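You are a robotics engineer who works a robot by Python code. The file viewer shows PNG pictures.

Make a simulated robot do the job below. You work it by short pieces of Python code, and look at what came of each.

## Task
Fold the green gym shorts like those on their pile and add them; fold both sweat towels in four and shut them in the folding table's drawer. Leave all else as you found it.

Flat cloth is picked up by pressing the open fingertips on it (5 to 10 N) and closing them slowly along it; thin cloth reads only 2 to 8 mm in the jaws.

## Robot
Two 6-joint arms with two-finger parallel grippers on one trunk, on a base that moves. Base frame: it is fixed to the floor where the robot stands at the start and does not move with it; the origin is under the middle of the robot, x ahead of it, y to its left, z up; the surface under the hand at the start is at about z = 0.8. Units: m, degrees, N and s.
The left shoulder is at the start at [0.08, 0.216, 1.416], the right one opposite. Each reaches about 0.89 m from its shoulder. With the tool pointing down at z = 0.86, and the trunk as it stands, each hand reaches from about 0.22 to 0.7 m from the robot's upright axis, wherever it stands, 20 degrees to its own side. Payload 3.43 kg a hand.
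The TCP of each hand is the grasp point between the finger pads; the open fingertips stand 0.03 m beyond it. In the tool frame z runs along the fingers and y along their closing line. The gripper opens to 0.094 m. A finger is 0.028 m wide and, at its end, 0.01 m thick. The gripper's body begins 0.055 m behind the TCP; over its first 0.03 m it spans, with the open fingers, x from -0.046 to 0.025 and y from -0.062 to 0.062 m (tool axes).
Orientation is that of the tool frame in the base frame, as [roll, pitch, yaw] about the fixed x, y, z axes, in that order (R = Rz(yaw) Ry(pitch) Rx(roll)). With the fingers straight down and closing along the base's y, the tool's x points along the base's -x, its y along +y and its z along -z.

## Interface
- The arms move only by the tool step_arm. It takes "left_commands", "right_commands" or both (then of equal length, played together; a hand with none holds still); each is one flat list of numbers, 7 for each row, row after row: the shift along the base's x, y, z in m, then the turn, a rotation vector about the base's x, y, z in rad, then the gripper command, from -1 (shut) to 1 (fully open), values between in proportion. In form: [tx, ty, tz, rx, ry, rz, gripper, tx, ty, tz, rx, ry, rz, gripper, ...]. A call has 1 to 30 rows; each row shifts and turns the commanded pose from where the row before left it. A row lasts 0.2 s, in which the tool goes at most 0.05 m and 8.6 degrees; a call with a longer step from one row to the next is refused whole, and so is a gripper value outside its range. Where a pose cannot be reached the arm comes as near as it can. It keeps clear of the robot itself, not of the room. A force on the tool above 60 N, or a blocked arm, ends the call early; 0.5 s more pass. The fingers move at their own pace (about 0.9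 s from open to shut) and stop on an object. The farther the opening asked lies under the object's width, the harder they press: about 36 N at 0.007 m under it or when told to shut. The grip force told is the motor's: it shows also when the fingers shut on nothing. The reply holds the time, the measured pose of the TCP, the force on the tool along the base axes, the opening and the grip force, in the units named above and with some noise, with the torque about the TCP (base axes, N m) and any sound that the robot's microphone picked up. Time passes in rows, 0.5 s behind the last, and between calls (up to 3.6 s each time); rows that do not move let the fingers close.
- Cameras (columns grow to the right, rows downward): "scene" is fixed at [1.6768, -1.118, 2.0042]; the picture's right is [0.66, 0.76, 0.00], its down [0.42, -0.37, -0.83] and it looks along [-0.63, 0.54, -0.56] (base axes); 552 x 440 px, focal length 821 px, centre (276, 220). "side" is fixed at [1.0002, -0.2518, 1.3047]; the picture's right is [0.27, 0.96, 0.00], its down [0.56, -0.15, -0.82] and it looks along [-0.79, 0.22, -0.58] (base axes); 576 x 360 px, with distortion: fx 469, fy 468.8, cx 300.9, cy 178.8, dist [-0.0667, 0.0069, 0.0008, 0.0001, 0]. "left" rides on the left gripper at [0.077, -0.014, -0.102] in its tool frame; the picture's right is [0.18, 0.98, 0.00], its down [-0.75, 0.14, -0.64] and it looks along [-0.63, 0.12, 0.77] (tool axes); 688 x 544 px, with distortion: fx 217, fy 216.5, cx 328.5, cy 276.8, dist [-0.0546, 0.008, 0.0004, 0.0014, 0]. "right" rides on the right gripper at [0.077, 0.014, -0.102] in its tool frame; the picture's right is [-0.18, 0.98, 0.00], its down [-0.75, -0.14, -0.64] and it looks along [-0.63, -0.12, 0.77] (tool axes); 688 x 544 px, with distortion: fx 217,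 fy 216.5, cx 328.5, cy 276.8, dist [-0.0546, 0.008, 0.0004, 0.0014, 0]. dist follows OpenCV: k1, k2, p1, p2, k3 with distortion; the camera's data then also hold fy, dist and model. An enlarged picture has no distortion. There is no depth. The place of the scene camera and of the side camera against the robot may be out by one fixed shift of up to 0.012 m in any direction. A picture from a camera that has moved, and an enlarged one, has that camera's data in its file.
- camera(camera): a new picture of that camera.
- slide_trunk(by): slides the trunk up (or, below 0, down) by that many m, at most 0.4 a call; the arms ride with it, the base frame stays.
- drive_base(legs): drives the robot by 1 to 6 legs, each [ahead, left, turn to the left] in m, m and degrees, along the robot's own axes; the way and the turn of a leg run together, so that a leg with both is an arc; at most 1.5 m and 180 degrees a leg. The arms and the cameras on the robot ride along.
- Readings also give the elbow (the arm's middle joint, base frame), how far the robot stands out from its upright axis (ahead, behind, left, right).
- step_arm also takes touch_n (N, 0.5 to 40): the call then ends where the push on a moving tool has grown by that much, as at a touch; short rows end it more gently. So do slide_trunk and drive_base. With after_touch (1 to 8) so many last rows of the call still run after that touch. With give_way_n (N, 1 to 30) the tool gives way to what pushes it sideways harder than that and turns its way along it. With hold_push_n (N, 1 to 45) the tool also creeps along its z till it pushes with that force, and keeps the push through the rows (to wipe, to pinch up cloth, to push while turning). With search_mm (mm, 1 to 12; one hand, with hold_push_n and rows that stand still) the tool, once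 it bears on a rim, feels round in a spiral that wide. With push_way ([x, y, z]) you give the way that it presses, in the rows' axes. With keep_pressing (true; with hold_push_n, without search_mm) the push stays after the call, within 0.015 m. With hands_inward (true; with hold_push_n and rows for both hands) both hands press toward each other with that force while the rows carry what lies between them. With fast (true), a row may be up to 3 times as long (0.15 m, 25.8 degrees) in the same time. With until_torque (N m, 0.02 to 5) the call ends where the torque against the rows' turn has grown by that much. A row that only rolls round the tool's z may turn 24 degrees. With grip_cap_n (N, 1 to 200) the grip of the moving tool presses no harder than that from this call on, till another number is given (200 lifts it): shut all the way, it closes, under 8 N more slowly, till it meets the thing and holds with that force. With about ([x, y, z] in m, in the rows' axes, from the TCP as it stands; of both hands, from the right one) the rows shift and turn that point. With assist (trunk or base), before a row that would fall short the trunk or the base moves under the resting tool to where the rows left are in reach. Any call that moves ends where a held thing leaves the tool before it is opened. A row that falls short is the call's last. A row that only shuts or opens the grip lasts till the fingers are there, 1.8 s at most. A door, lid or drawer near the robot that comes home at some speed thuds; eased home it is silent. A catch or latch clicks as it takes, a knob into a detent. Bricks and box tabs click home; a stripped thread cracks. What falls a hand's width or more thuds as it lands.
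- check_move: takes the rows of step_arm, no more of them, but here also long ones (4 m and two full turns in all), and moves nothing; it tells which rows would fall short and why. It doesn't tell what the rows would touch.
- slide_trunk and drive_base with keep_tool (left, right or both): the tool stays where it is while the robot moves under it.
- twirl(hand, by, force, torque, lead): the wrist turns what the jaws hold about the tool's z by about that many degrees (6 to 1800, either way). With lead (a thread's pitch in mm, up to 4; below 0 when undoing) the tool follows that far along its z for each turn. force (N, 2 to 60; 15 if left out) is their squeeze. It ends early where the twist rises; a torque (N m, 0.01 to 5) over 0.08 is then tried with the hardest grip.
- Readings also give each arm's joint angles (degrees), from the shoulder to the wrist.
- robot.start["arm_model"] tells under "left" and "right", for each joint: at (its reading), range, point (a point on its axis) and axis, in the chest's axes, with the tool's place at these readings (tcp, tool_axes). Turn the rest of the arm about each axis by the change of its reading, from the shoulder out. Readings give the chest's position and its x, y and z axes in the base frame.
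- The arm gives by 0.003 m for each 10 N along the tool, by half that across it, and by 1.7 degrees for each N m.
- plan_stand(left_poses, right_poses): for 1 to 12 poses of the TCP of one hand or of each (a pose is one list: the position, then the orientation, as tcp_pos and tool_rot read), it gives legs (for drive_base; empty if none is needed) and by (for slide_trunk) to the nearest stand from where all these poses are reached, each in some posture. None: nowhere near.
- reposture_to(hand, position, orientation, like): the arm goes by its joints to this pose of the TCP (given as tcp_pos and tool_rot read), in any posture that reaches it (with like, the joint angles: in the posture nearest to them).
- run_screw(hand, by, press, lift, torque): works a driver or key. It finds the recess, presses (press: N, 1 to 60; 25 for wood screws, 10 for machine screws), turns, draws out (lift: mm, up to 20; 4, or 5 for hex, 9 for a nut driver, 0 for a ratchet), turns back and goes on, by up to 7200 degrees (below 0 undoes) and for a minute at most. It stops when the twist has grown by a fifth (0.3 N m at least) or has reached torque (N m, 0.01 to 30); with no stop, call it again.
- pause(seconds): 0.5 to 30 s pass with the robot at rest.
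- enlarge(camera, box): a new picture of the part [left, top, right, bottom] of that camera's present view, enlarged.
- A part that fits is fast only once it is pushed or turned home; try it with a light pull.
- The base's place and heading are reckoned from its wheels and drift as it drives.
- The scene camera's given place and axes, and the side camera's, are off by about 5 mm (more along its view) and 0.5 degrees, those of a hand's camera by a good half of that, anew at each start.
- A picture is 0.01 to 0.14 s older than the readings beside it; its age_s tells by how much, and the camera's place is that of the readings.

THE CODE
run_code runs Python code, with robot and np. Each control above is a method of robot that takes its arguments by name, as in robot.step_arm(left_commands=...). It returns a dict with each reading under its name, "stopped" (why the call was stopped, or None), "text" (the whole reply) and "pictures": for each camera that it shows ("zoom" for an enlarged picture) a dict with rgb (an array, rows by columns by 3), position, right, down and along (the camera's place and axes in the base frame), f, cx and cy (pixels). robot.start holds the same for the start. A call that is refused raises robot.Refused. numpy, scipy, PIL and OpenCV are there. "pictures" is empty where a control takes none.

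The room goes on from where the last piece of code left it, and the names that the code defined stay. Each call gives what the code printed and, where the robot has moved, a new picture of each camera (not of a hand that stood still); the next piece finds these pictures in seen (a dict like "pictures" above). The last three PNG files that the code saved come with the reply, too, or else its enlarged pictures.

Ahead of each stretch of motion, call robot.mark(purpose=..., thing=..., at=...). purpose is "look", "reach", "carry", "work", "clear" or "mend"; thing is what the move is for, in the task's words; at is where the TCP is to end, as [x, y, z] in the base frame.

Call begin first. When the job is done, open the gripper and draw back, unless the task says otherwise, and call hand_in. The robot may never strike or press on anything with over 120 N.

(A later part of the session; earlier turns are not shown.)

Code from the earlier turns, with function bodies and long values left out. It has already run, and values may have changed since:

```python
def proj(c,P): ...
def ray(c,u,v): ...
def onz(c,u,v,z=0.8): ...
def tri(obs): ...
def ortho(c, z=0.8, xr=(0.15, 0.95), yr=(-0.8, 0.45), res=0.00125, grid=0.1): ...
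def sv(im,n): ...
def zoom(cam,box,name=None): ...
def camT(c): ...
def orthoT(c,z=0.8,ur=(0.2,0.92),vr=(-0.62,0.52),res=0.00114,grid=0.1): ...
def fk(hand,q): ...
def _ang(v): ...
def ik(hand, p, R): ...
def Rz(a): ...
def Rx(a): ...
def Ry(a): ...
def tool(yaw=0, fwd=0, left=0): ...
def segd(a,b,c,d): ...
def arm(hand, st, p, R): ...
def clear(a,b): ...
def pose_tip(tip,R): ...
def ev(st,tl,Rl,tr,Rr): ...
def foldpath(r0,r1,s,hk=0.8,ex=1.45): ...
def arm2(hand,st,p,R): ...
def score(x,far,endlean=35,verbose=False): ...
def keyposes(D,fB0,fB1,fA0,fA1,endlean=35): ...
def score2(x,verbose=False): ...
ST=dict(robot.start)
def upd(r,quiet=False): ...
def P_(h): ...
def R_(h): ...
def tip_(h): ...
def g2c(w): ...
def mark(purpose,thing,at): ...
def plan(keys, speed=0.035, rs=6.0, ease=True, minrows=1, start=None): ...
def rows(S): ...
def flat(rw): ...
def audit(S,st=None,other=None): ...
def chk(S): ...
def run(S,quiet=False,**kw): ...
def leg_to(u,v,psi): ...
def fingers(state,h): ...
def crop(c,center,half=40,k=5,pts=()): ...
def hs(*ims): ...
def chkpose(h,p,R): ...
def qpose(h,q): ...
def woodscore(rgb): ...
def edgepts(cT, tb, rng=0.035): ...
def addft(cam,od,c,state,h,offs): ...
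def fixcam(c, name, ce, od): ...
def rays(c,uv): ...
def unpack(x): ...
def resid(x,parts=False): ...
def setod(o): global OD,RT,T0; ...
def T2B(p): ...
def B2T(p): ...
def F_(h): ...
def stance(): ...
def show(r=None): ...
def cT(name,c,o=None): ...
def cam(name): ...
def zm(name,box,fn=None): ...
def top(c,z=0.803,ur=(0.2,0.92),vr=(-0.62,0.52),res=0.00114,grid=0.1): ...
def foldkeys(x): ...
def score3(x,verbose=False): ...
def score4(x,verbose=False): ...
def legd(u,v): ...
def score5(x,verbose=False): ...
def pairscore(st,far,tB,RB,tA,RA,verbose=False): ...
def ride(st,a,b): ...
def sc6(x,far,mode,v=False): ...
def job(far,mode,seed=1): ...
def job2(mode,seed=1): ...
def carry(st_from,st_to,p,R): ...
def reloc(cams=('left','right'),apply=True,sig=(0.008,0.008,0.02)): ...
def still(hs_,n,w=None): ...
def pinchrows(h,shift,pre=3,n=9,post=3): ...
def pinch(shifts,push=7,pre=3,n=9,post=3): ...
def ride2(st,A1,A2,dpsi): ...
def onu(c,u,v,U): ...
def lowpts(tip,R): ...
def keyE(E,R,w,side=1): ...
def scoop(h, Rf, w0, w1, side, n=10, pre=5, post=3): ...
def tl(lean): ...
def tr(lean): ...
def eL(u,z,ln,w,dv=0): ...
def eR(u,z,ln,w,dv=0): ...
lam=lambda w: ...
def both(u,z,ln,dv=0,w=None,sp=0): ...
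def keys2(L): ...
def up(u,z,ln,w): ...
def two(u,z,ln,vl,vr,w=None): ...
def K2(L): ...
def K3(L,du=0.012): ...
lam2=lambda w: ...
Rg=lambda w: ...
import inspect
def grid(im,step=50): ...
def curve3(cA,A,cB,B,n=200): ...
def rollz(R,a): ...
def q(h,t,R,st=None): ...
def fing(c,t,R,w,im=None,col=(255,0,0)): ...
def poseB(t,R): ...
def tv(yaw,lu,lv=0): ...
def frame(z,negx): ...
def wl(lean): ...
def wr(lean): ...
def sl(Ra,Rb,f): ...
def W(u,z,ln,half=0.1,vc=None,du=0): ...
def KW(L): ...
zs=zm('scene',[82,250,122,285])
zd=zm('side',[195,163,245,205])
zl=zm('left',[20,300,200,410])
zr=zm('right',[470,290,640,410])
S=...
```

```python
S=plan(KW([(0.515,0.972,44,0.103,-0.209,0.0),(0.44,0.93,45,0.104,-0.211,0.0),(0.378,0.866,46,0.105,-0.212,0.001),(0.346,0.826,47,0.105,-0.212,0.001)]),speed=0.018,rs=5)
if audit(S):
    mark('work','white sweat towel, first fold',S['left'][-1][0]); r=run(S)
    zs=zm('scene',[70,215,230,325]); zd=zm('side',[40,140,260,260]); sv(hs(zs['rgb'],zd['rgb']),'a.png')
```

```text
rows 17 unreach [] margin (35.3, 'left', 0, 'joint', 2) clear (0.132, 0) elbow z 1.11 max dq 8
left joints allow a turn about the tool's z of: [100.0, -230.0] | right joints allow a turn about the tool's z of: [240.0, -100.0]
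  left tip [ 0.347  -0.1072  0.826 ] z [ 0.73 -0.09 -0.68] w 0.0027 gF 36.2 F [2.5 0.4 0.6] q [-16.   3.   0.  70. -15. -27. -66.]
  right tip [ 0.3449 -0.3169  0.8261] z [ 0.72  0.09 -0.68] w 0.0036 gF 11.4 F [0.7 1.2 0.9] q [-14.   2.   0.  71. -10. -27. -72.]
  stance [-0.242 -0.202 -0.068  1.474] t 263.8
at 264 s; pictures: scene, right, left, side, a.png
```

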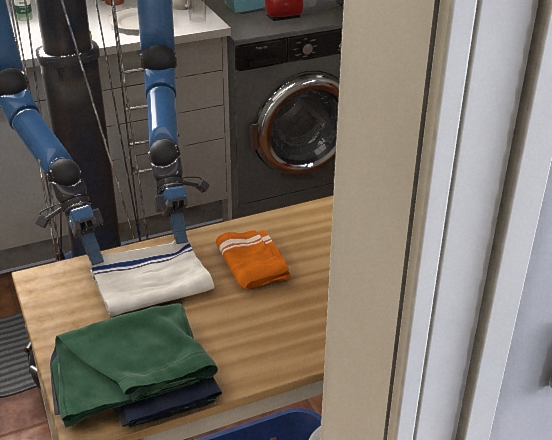

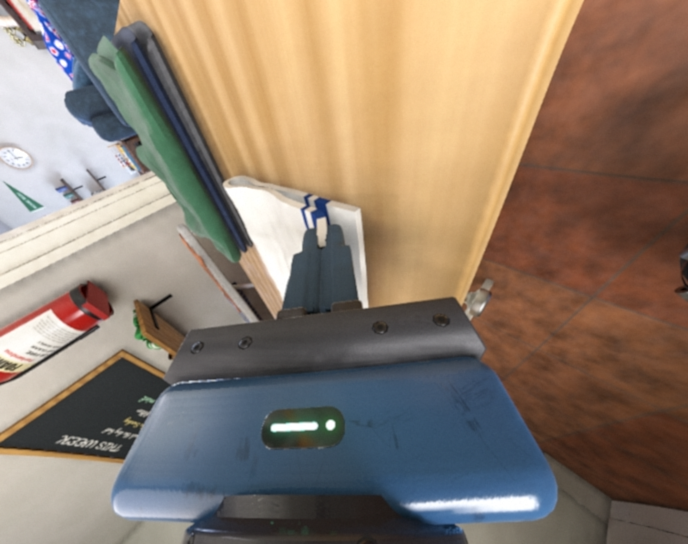

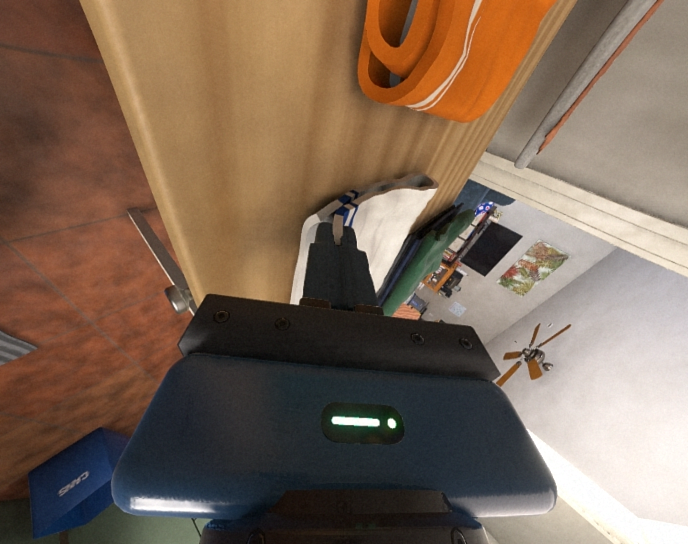

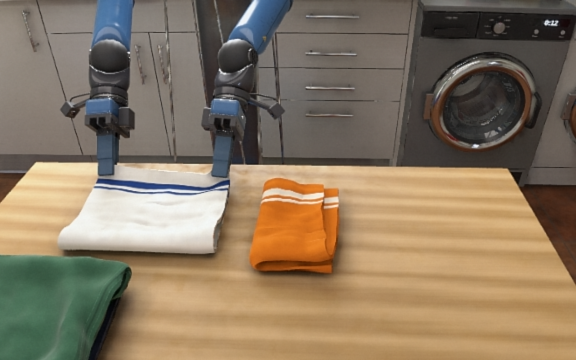

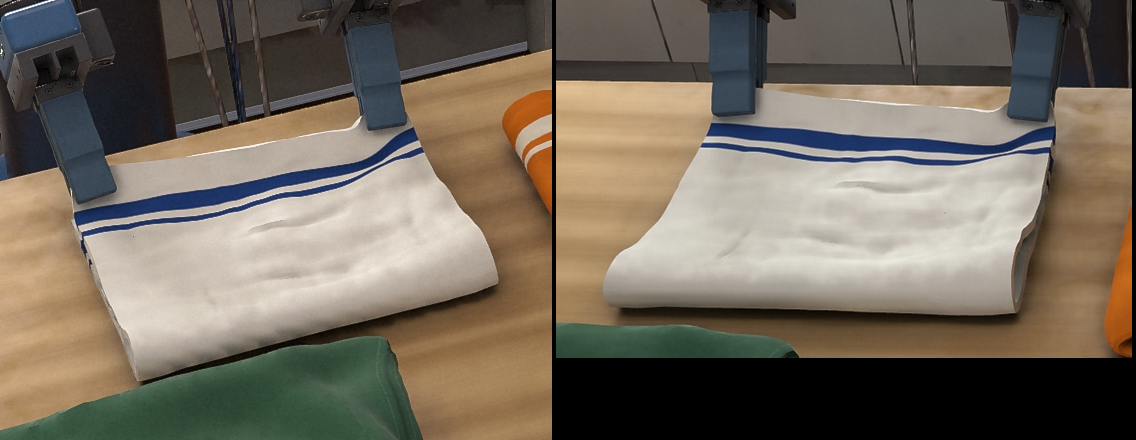

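```python
cs=cam('scene'); cd=cam('side'); print(ST['stands out'])
zs=zm('scene',[0,60,230,280]); zd=zm('side',[130,0,330,170]); sv(hs(grid(zs['rgb']),grid(zd['rgb'])),'a.png')
for u in (-0.24,-0.34,-0.44):
    print(u,proj(zs,[u,-0.202,0.7]).round(),proj(zd,[u,-0.202,0.7]).round())
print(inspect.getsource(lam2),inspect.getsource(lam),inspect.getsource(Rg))
```

```text
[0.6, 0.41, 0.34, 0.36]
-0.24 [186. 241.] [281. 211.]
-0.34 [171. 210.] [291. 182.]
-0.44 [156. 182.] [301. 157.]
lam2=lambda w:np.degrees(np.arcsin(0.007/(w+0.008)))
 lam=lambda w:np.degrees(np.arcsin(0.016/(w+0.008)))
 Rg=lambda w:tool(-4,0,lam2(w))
at 264 s; pictures: a.png
```

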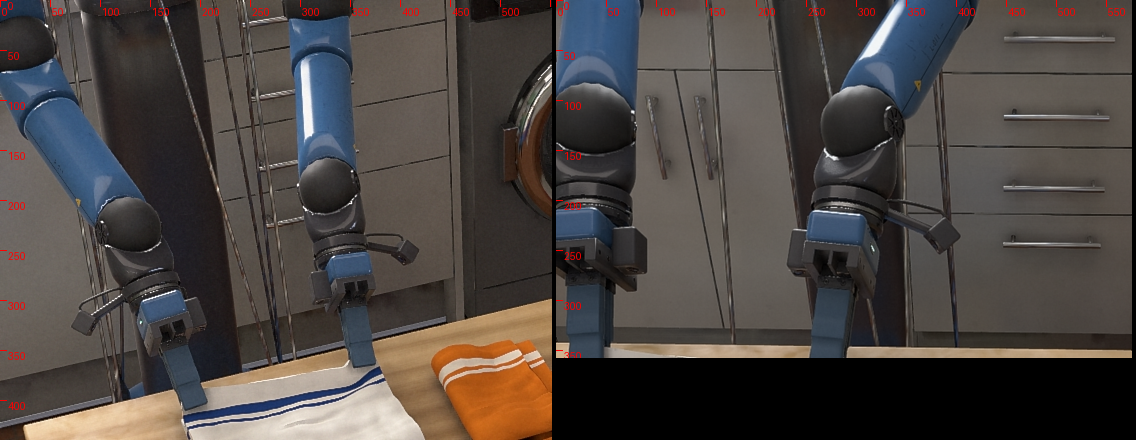

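```python
ks={}
for h,s,end in (('left',-1,[((0.275,-0.06,0.94),tool(-58,6,28),0.045),((0.265,0.04,1.035),tool(0,12,0),0.055)]),('right',1,[((0.278,-0.31,0.925),tool(58,4,-28),0.042),((0.275,-0.245,0.985),tool(0,4,-7),0.05)])):
    R=R_(h); E=tip_(h)+s*0.0015*R[:,1]
    ks[h]=[keyE(E+[-0.001,0,-0.001],R,0.028,s),keyE(E+[-0.018,0,0.004],R,0.032,s),keyE(E+[-0.045,0,0.022],R,0.034,s)]+end
S1=plan({h:k[:1] for h,k in ks.items()},minrows=4,ease=False,start={h:(tip_(h),R_(h),0.008) for h in ks})
S2=plan({h:k[1:3] for h,k in ks.items()},speed=0.014,ease=False,start={h:k[0] for h,k in ks.items()})
S3=plan({h:k[3:] for h,k in ks.items()},speed=0.035,rs=7,start={h:k[2] for h,k in ks.items()})
S={h:S1[h]+S2[h][1:]+S3[h][1:] for h in ks}
audit(S)
st2=(-0.085,-0.07,0,1.36)
for t,l in [((0.43,-0.11,0.805),-7),((0.43,-0.10,0.805),-20),((0.43,-0.21,0.90),10),((0.43,-0.31,0.828),42)]: print(q('right',t,tool(0,0,l),st2))
```

```text
rows 24 unreach [] margin (3.8, 'left', 24, 'joint', 4) clear (0.066, 14) elbow z 1.11 max dq 9
([-25.0, 20.0, 0.0, 77.0, -6.0, -100.0, 24.0], 14.6, [0.14, -0.22, 1.03])
([-31.0, 26.0, 0.0, 66.0, -17.0, -102.0, 29.0], 12.6, [0.16, -0.19, 1.05])
([-5.0, 16.0, 0.0, 100.0, 11.0, -115.0, 9.0], -0.4, [0.13, -0.27, 1.02])
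([23.0, 19.0, 0.0, 73.0, 40.0, -106.0, -16.0], 8.7, [0.14, -0.34, 1.03])
at 264 s; pictures: none, as the robot has not moved
```

```python
mark('clear','white sweat towel',S['right'][-1][0]); r=run(S)
zs=zm('scene',[70,215,230,325]); zd=zm('side',[40,140,260,260]); sv(hs(zs['rgb'],zd['rgb']),'a.png')
sv(hs(top(zs,0.812,(0.28,0.60),(-0.40,-0.04),0.0007,0.05),top(zd,0.812,(0.28,0.60),(-0.40,-0.04),0.0007,0.05)),'b.png')
```

```text
left joints allow a turn about the tool's z of: [160.0, -170.0] | right joints allow a turn about the tool's z of: [150.0, -190.0]
  left tip [0.2657 0.0404 1.0348] z [ 0.2  -0.   -0.98] w 0.0537 gF 0.0 F [ 2.5 -0.2 -2.2] q [   4.    9.    0.  114.    1. -112.   -3.]
  right tip [ 0.2756 -0.2454  0.9856] z [ 0.07 -0.13 -0.99] w 0.0485 gF 0.1 F [ 0.3 -1.4  1.4] q [ -26.   19.    0.   91.   -9. -109.   22.]
  stance [-0.242 -0.202 -0.068  1.474] t 269.0
at 269 s; pictures: scene, right, left, side, a.png, b.png
```

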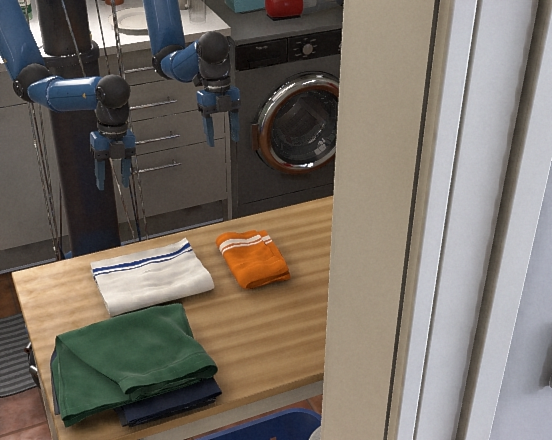

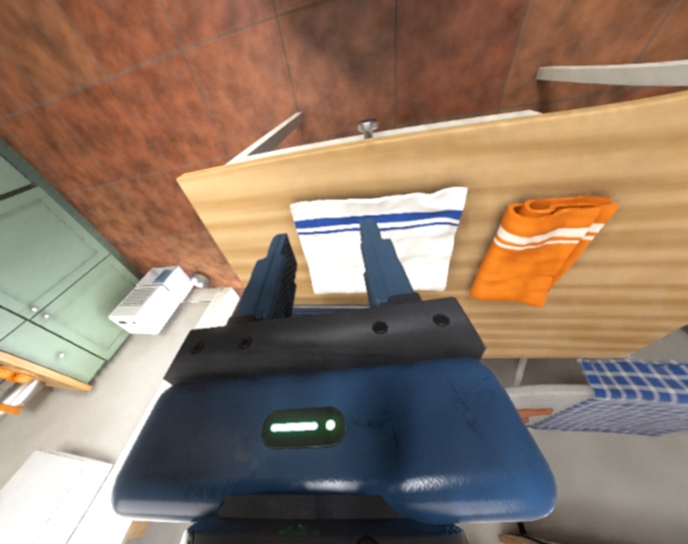

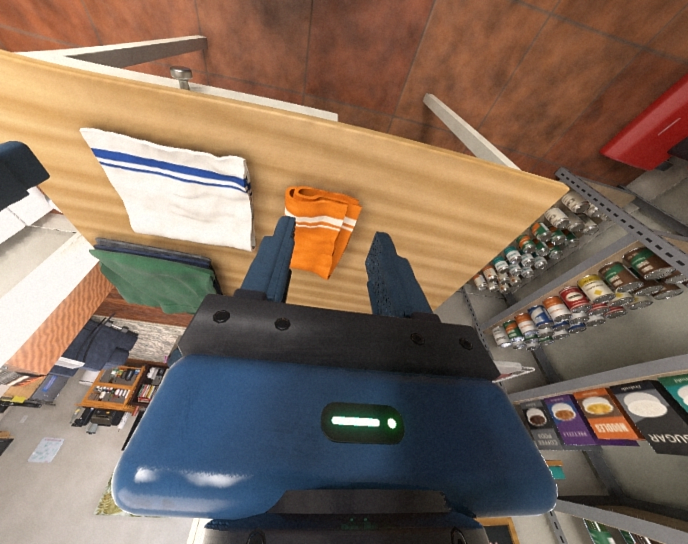

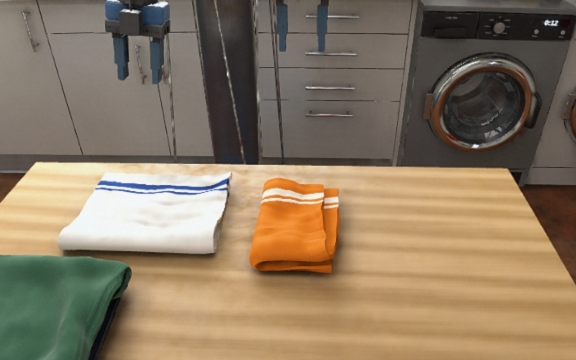

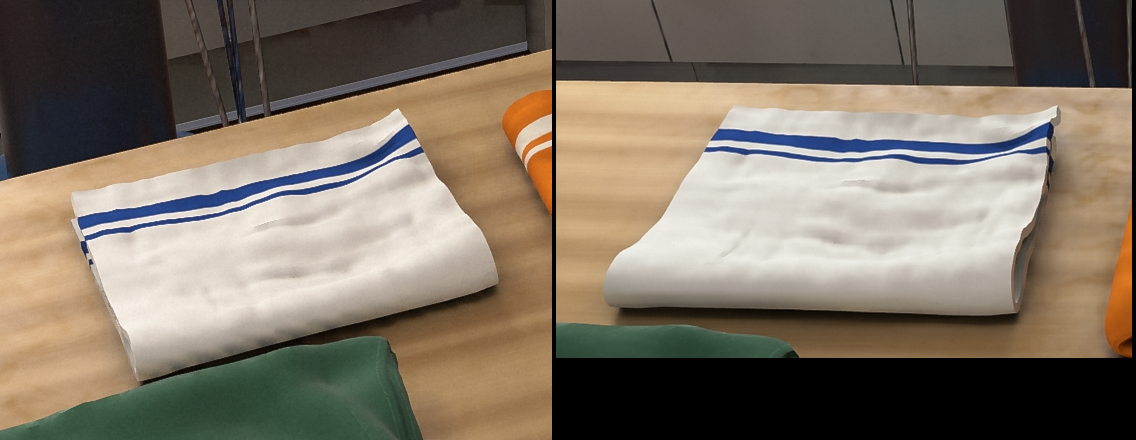

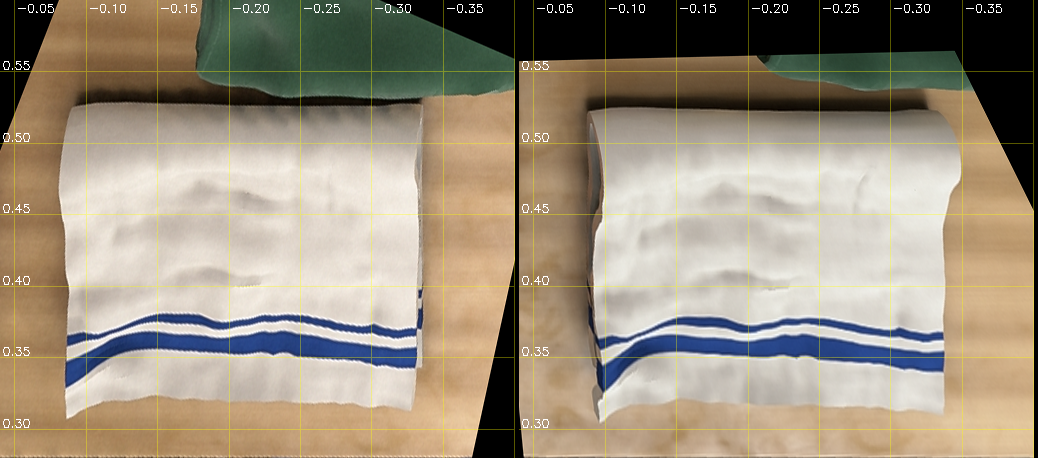

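```python
mark('reach','white sweat towel, side edge',(0.418,-0.113,0.93))
r=robot.drive_base(legs=[leg_to(-0.10,-0.07,0)]); upd(r,True); print(r['stopped'])
r=robot.slide_trunk(by=-0.085); upd(r,True); reloc(); show(r)
cl=cam('left'); cr=cam('right')
sv(hs(top(cr,0.811,(0.28,0.60),(-0.36,0.12),0.0007,0.05),top(cl,0.811,(0.28,0.60),(-0.36,0.12),0.0007,0.05)),'a.png')
zd=zm('side',[170,160,270,265]); sv(grid(zd['rgb']),'b.png')
```

```text
None
reloc {'left': {'n': 0, 'f': 4, 'l': 12, 'r': 0}, 'right': {'n': 0, 'f': 10, 'l': 2, 'r': 16}} med res 0.17 shift [ 0.002  -0.0039  0.12    0.    ]
  left tip [0.4094 0.1695 0.9505] z [ 0.21  0.   -0.98] w 0.0537 gF 0.2 F [ 1.3 -0.9  0.9] q [   4.    9.    0.  115.    1. -111.   -3.]
  right tip [ 0.4205 -0.1156  0.9008] z [ 0.07 -0.13 -0.99] w 0.0485 gF 0.1 F [1.5 0.7 0.4] q [ -26.   20.    0.   90.   -9. -109.   22.]
  stance [-0.094 -0.072 -0.248  1.389] t 273.1
at 273 s; pictures: scene, right, left, side, a.png, b.png
```

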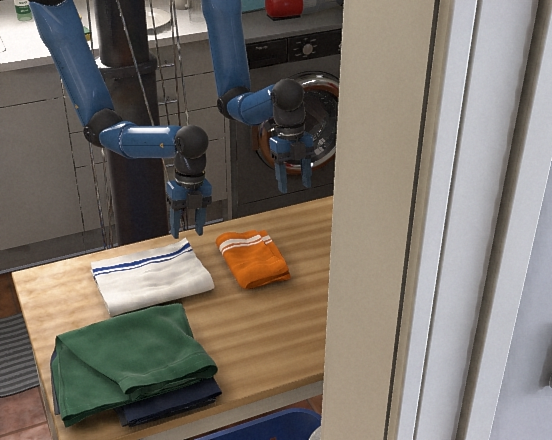

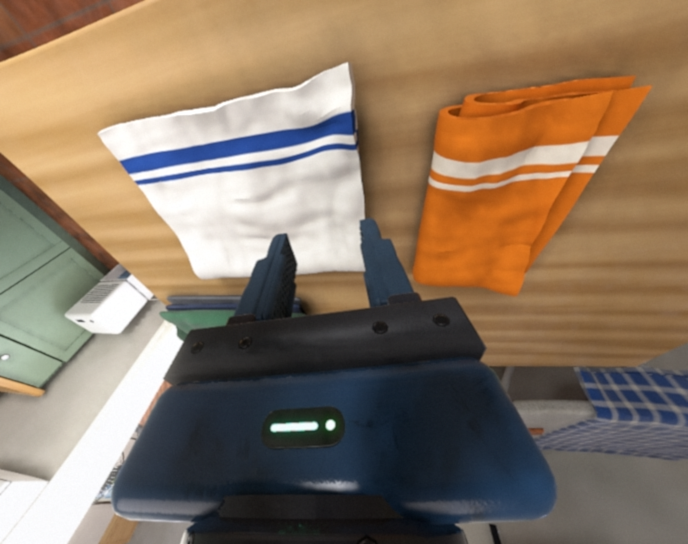

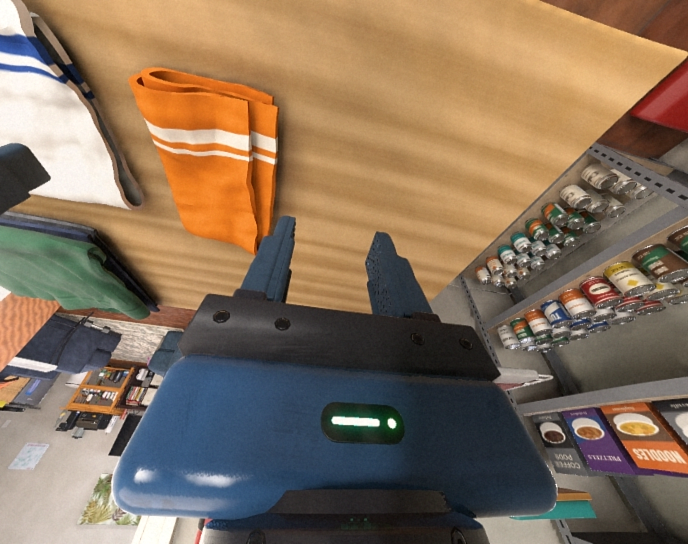

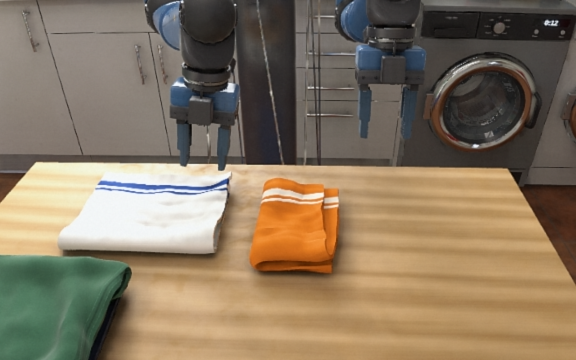

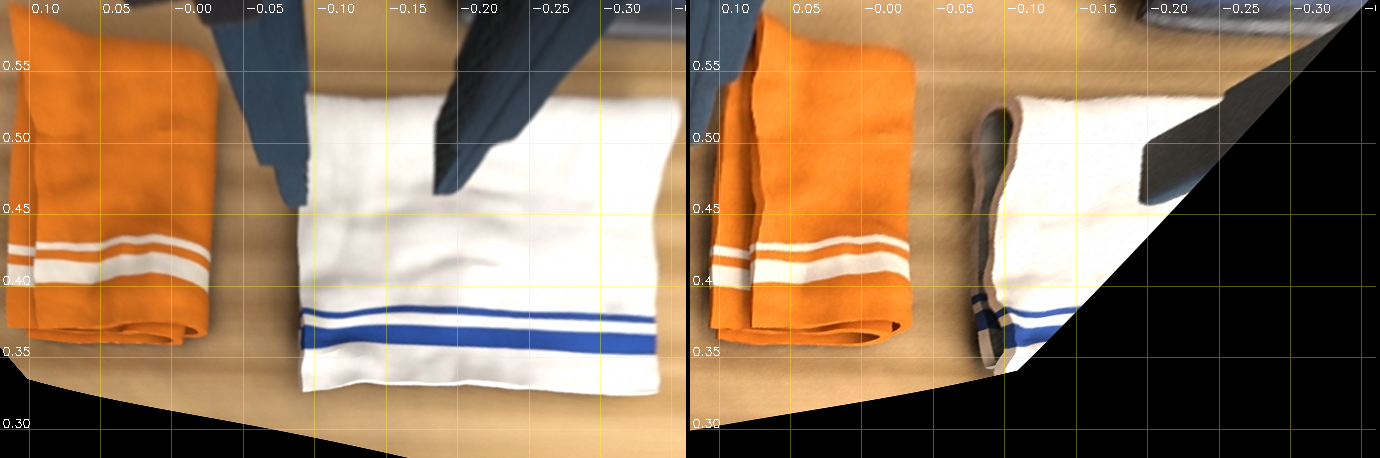

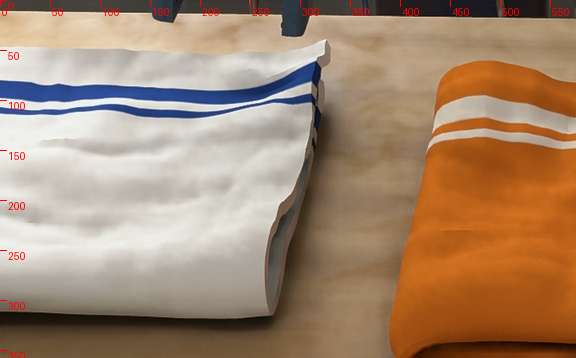

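```python
Rw=lambda w:tool(0,0,-lam2(w))
w0=0.047; E=np.array([0.430,-0.084,0.8045])
S=plan({'right':[keyE(E+[0,0,0.02],Rw(w0),w0,1),keyE(E,Rw(w0),w0,1)]},speed=0.016)
if audit(S):
    mark('reach','white sweat towel, side edge',S['right'][-1][0]); r=run(S,quiet=True); show(r)
    if not r['stopped']:
        S={'right':scoop('right',Rw,w0,0.012,1,n=10,pre=4,post=3)}
        if audit(S): r=run(S,hold_push_n=6,push_way=[0,0,-1])
    zr=zm('right',[250,90,420,290]); zd=zm('side',[160,150,270,265]); zl=zm('left',[0,0,220,230]); sv(hs(zr['rgb'],zd['rgb'],zl['rgb']),'a.png')
```

```text
rows 7 unreach [] margin (5.7, 'right', 0, 'joint', 4) clear (0.124, 4) elbow z 1.06 max dq 4
right joints allow a turn about the tool's z of: [140.0, -190.0]
  left tip [0.4093 0.1696 0.9496] z [ 0.21  0.   -0.98] w 0.0537 gF 0.0 F [ 1.7 -0.8  1.2] q [   4.    9.    0.  115.    1. -111.   -3.]
  right tip [ 0.4291 -0.1076  0.8068] z [ 0.   -0.12 -0.99] w 0.0485 gF 0.1 F [0.6 0.4 1.4] q [-25.  23.   0.  69.  -6. -94.  24.]
  stance [-0.094 -0.072 -0.248  1.389] t 274.9
rows 17 unreach [] margin (19.5, 'right', 14, 'joint', 4) clear (0.066, 17) elbow z 1.07 max dq 4
right joints allow a turn about the tool's z of: [140.0, -200.0]
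  left tip [0.4088 0.1694 0.9501] z [ 0.21  0.   -0.98] w 0.0537 gF 0.0 F [ 3.  -1.7 -1.1] q [   4.    9.    0.  115.    1. -111.   -3.]
  right tip [ 0.4301 -0.0898  0.8063] z [ 0.01 -0.35 -0.94] w 0.0095 gF 33.1 F [ 0.1 -3.6  5.4] q [-32.  30.   0.  54. -18. -95.  32.]
  stance [-0.094 -0.072 -0.248  1.389] t 278.6
at 279 s; pictures: scene, right, side, a.png
```

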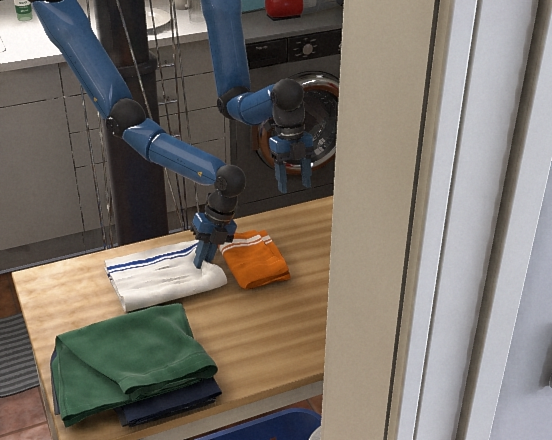

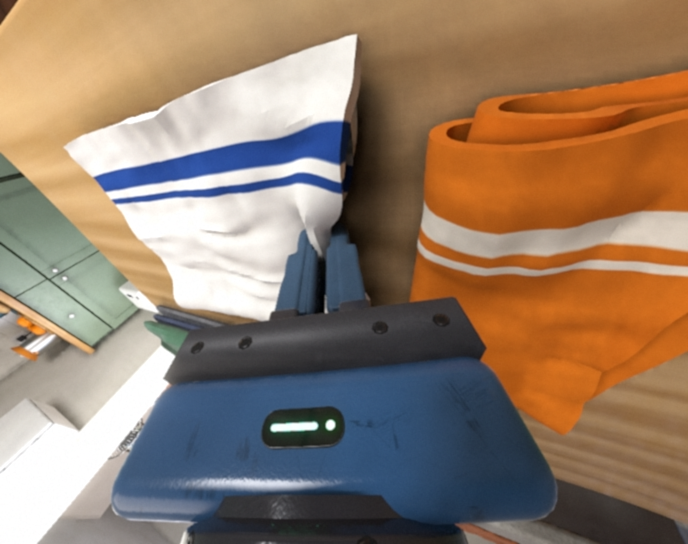

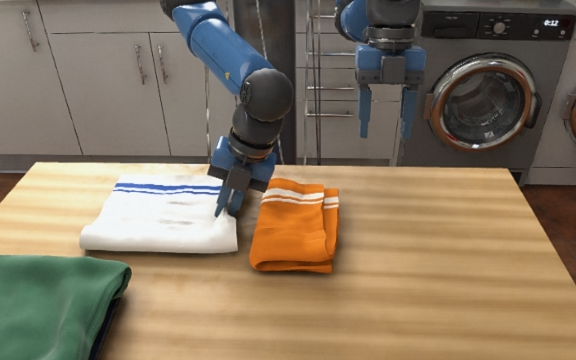

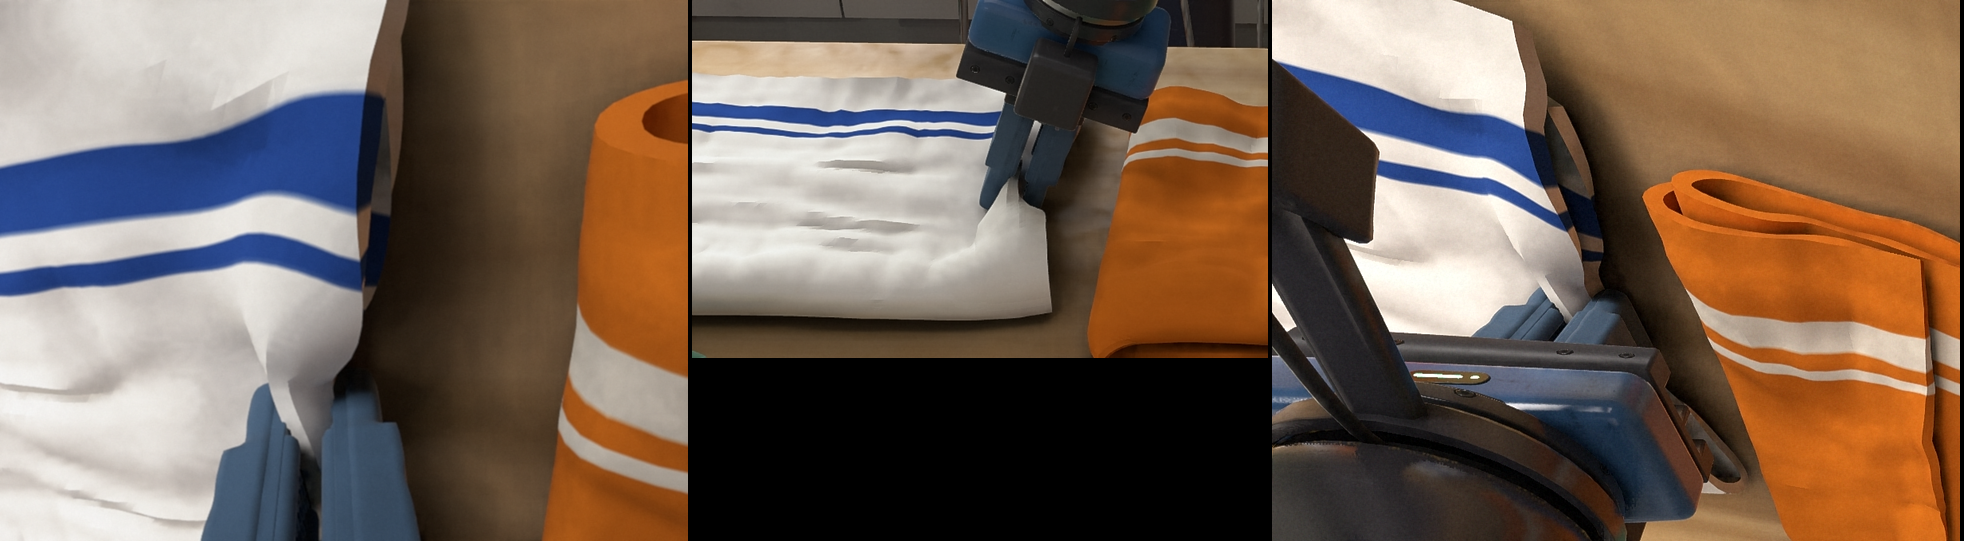

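```python
S=plan({'right':[((0.430,-0.094,0.825),tool(0,0,-19),0),((0.430,-0.105,0.848),tool(0,0,-15),0)]},speed=0.012)
if audit(S):
    mark('work','white sweat towel, second fold',S['right'][-1][0]); r=run(S)
    zr=zm('right',[250,70,440,290]); zd=zm('side',[160,150,270,265]); zl=zm('left',[0,0,220,230]); sv(hs(zr['rgb'],zd['rgb'],zl['rgb']),'a.png')
```

```text
rows 5 unreach [] margin (11.8, 'right', 5, 'joint', 4) clear (0.065, 0) elbow z 1.08 max dq 4
right joints allow a turn about the tool's z of: [140.0, -190.0]
  left tip [0.4093 0.1696 0.9497] z [ 0.21  0.   -0.98] w 0.0537 gF 0.1 F [ 2.3 -1.8 -1.5] q [   4.    9.    0.  115.    1. -111.   -3.]
  right tip [ 0.429  -0.105   0.8452] z [-0.01 -0.26 -0.96] w 0.0087 gF 29.7 F [ 0.3  0.6 -0.7] q [ -29.   26.    0.   70.  -14. -103.   26.]
  stance [-0.094 -0.072 -0.248  1.389] t 280.1
at 280 s; pictures: scene, right, side, a.png
```

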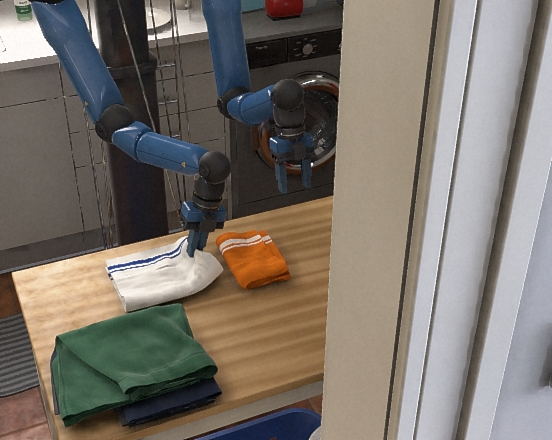

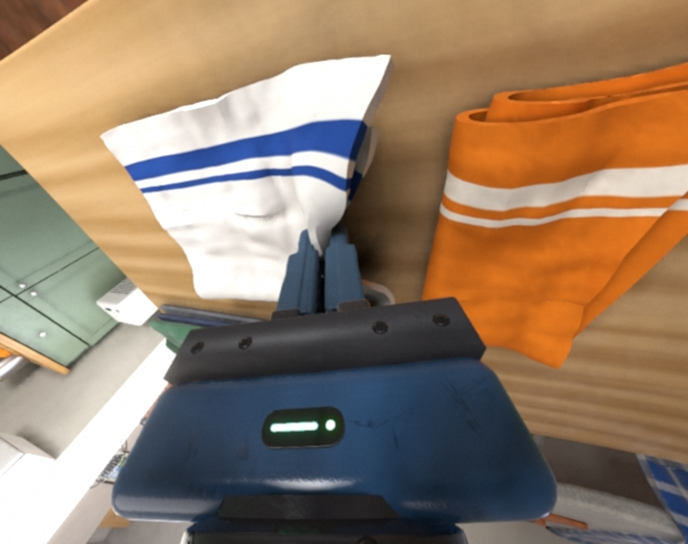

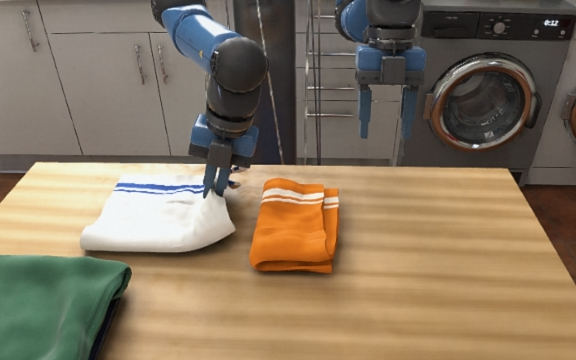

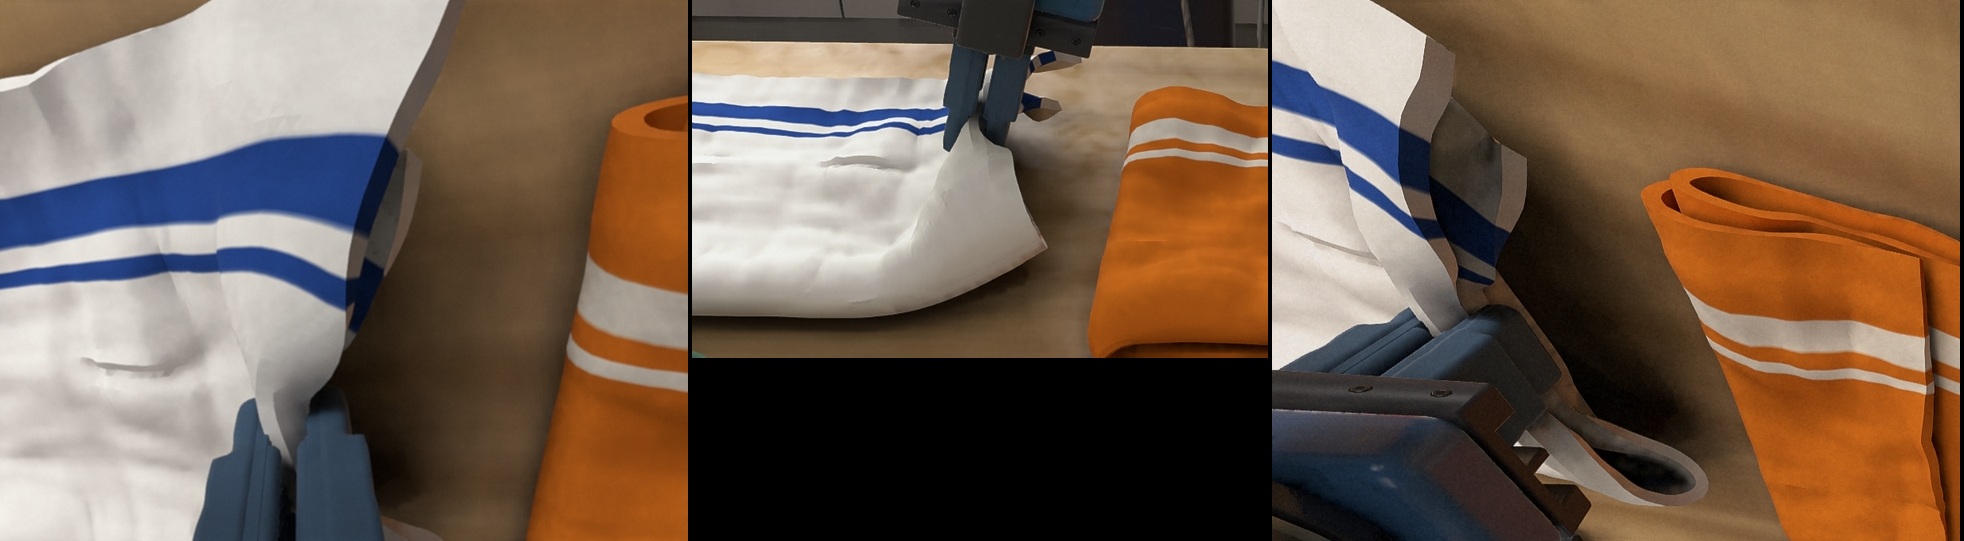

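```python
cr=cam('right'); zs=zm('scene',[85,215,245,325]); zd=zm('side',[60,150,260,270])
sv(hs(top(cr,0.811,(0.28,0.60),(-0.36,-0.02),0.0007,0.05),top(zs,0.811,(0.28,0.60),(-0.36,-0.02),0.0007,0.05),top(zd,0.811,(0.28,0.60),(-0.36,-0.02),0.0007,0.05)),'a.png')
```

```text
at 280 s; pictures: a.png
```

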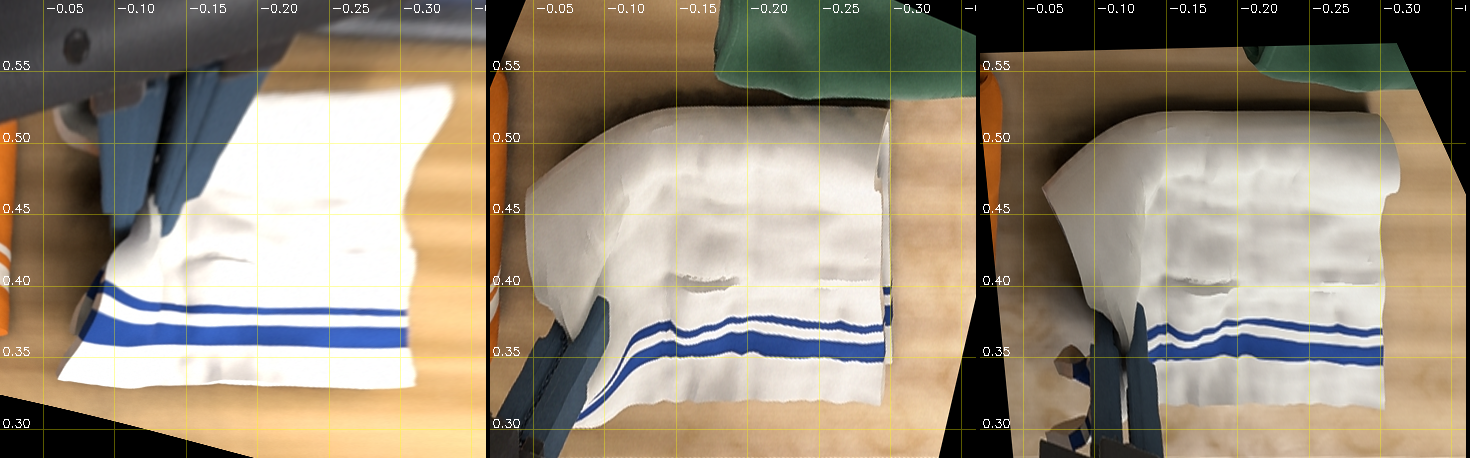

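```python
S=plan({'right':[((0.430,-0.135,0.878),tool(0,2,1),0),((0.430,-0.18,0.892),tool(0,3,19),0),((0.430,-0.228,0.878),tool(0,3,37),0),((0.430,-0.258,0.848),tool(0,2,47),0)]},speed=0.014,rs=4.5)
if audit(S):
    r=run(S)
    zs=zm('scene',[85,200,235,325]); zd=zm('side',[60,140,240,270]); sv(hs(zs['rgb'],zd['rgb']),'a.png')
```

```text
rows 17 unreach [] margin (10.2, 'right', 3, 'joint', 4) clear (0.092, 0) elbow z 1.04 max dq 5
right joints allow a turn about the tool's z of: [180.0, -150.0]
  left tip [0.4094 0.1694 0.9496] z [ 0.21  0.   -0.98] w 0.0537 gF 0.1 F [ 2.3 -1.8 -1.5] q [   4.    9.    0.  115.    1. -111.   -3.]
  right tip [ 0.4301 -0.2579  0.8485] z [ 0.03  0.73 -0.68] w 0.0087 gF 29.7 F [0.5 0.6 0.4] q [  18.   18.    0.   70.   46. -100.  -14.]
  stance [-0.094 -0.072 -0.248  1.389] t 283.8
at 284 s; pictures: scene, right, side, a.png
```

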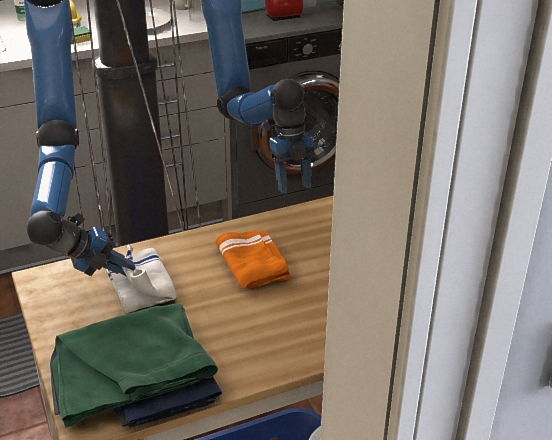

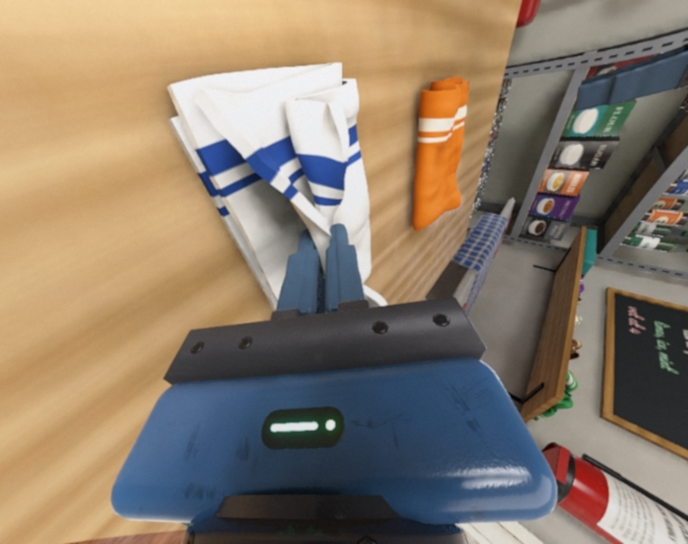

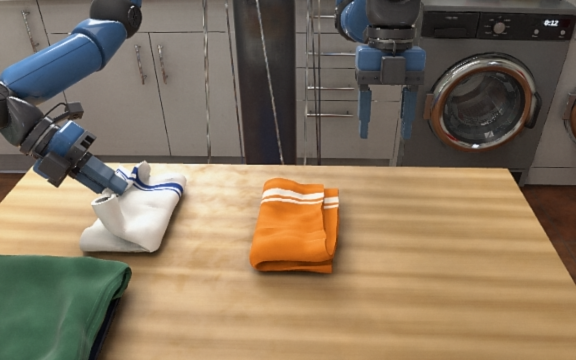

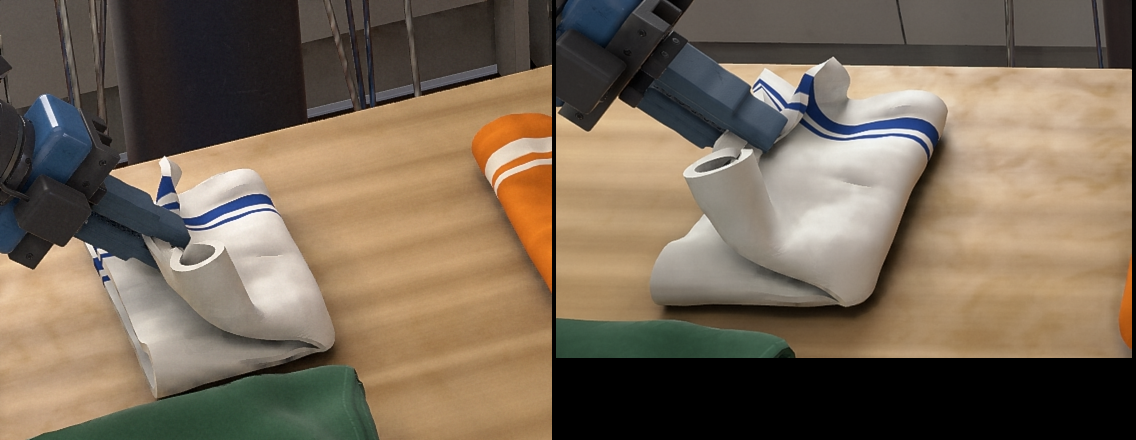

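```python
Rf=tool(0,2,48); t0=np.array([0.430,-0.270,0.832])
S0=plan({'right':[(t0,Rf,0)]},speed=0.012,ease=False)
ks=[keyE((0.430,-0.276,0.828),tool(0,2,32),0.040,-1),
    keyE((0.430,-0.246,0.836),tool(0,2,14),0.050,1),
    keyE((0.430,-0.270,0.828),tool(0,2,7),0.050,1),
    keyE((0.430,-0.298,0.825),tool(0,2,3),0.050,1),
    keyE((0.430,-0.318,0.827),tool(0,2,0),0.050,1),
    keyE((0.428,-0.328,0.89),tool(0,6,0),0.050,1)]
S1=plan({'right':ks},speed=0.015,rs=5,start={'right':(t0,Rf,0.014)})
S={'right':S0['right']+S1['right'][:1]+S1['right']}
if audit(S):
    mark('clear','white sweat towel',S['right'][-1][0]); r=run(S)
    zs=zm('scene',[85,200,235,325]); zd=zm('side',[60,140,240,270]); sv(hs(zs['rgb'],zd['rgb']),'a.png')
```

```text
rows 21 unreach [] margin (9.7, 'right', 21, 'joint', 4) clear (0.311, 0) elbow z 1.04 max dq 5
right joints allow a turn about the tool's z of: [180.0, -160.0]
  left tip [0.4092 0.1695 0.9497] z [ 0.21  0.   -0.98] w 0.0537 gF 0.0 F [ 2.3 -1.8 -1.4] q [   4.    9.    0.  115.    1. -111.   -3.]
  right tip [ 0.4275 -0.3525  0.8903] z [ 0.1  -0.   -0.99] w 0.049 gF 0.0 F [ 1.2  0.9 -0.4] q [   8.   13.    0.   98.    1. -105.   -8.]
  stance [-0.094 -0.072 -0.248  1.389] t 288.8
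at 289 s; pictures: scene, right, side, a.png
```

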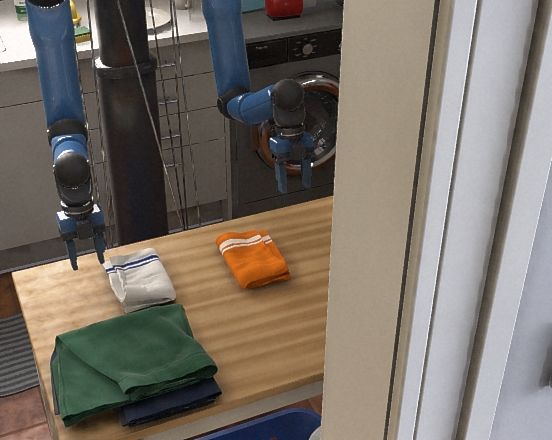

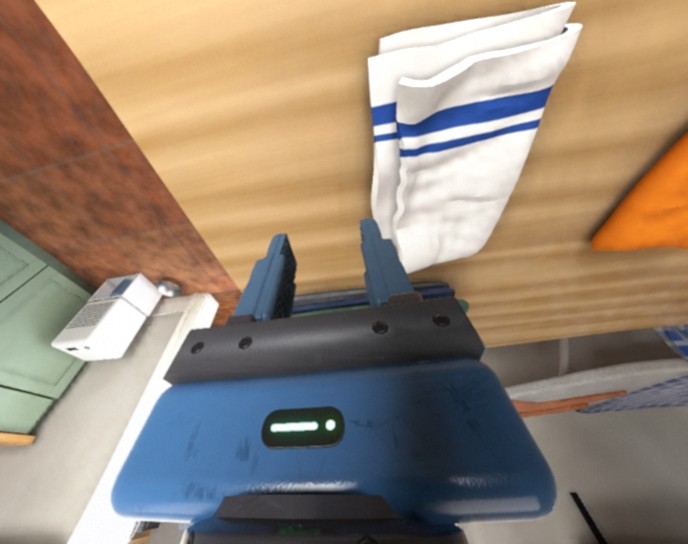

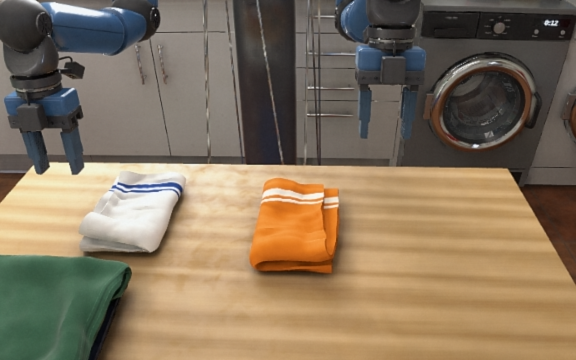

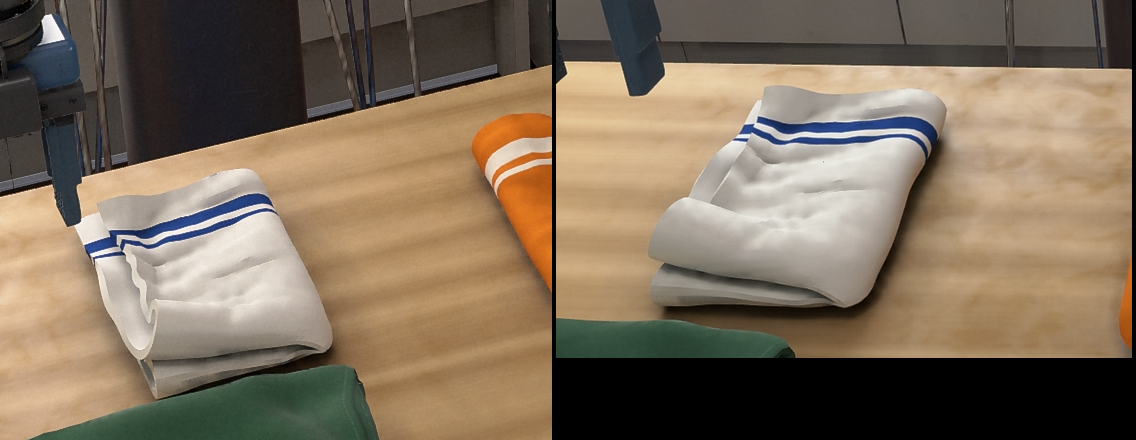

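```python
cr=cam('right'); cl=cam('left')
zs=zm('scene',[85,215,305,325]); zd=zm('side',[60,150,360,290])
sv(np.vstack([hs(top(cr,0.82,(0.28,0.60),(-0.36,0.14),0.0008,0.05),top(cl,0.82,(0.28,0.60),(-0.36,0.14),0.0008,0.05)),hs(top(zs,0.82,(0.28,0.60),(-0.36,0.14),0.0008,0.05),top(zd,0.82,(0.28,0.60),(-0.36,0.14),0.0008,0.05))]),'a.png')
zr=zm('right',[340,0,600,280]); zl=zm('left',[100,40,320,260]); sv(hs(grid(zr['rgb']),grid(zl['rgb'])),'b.png')
```

```text
at 289 s; pictures: a.png, b.png
```

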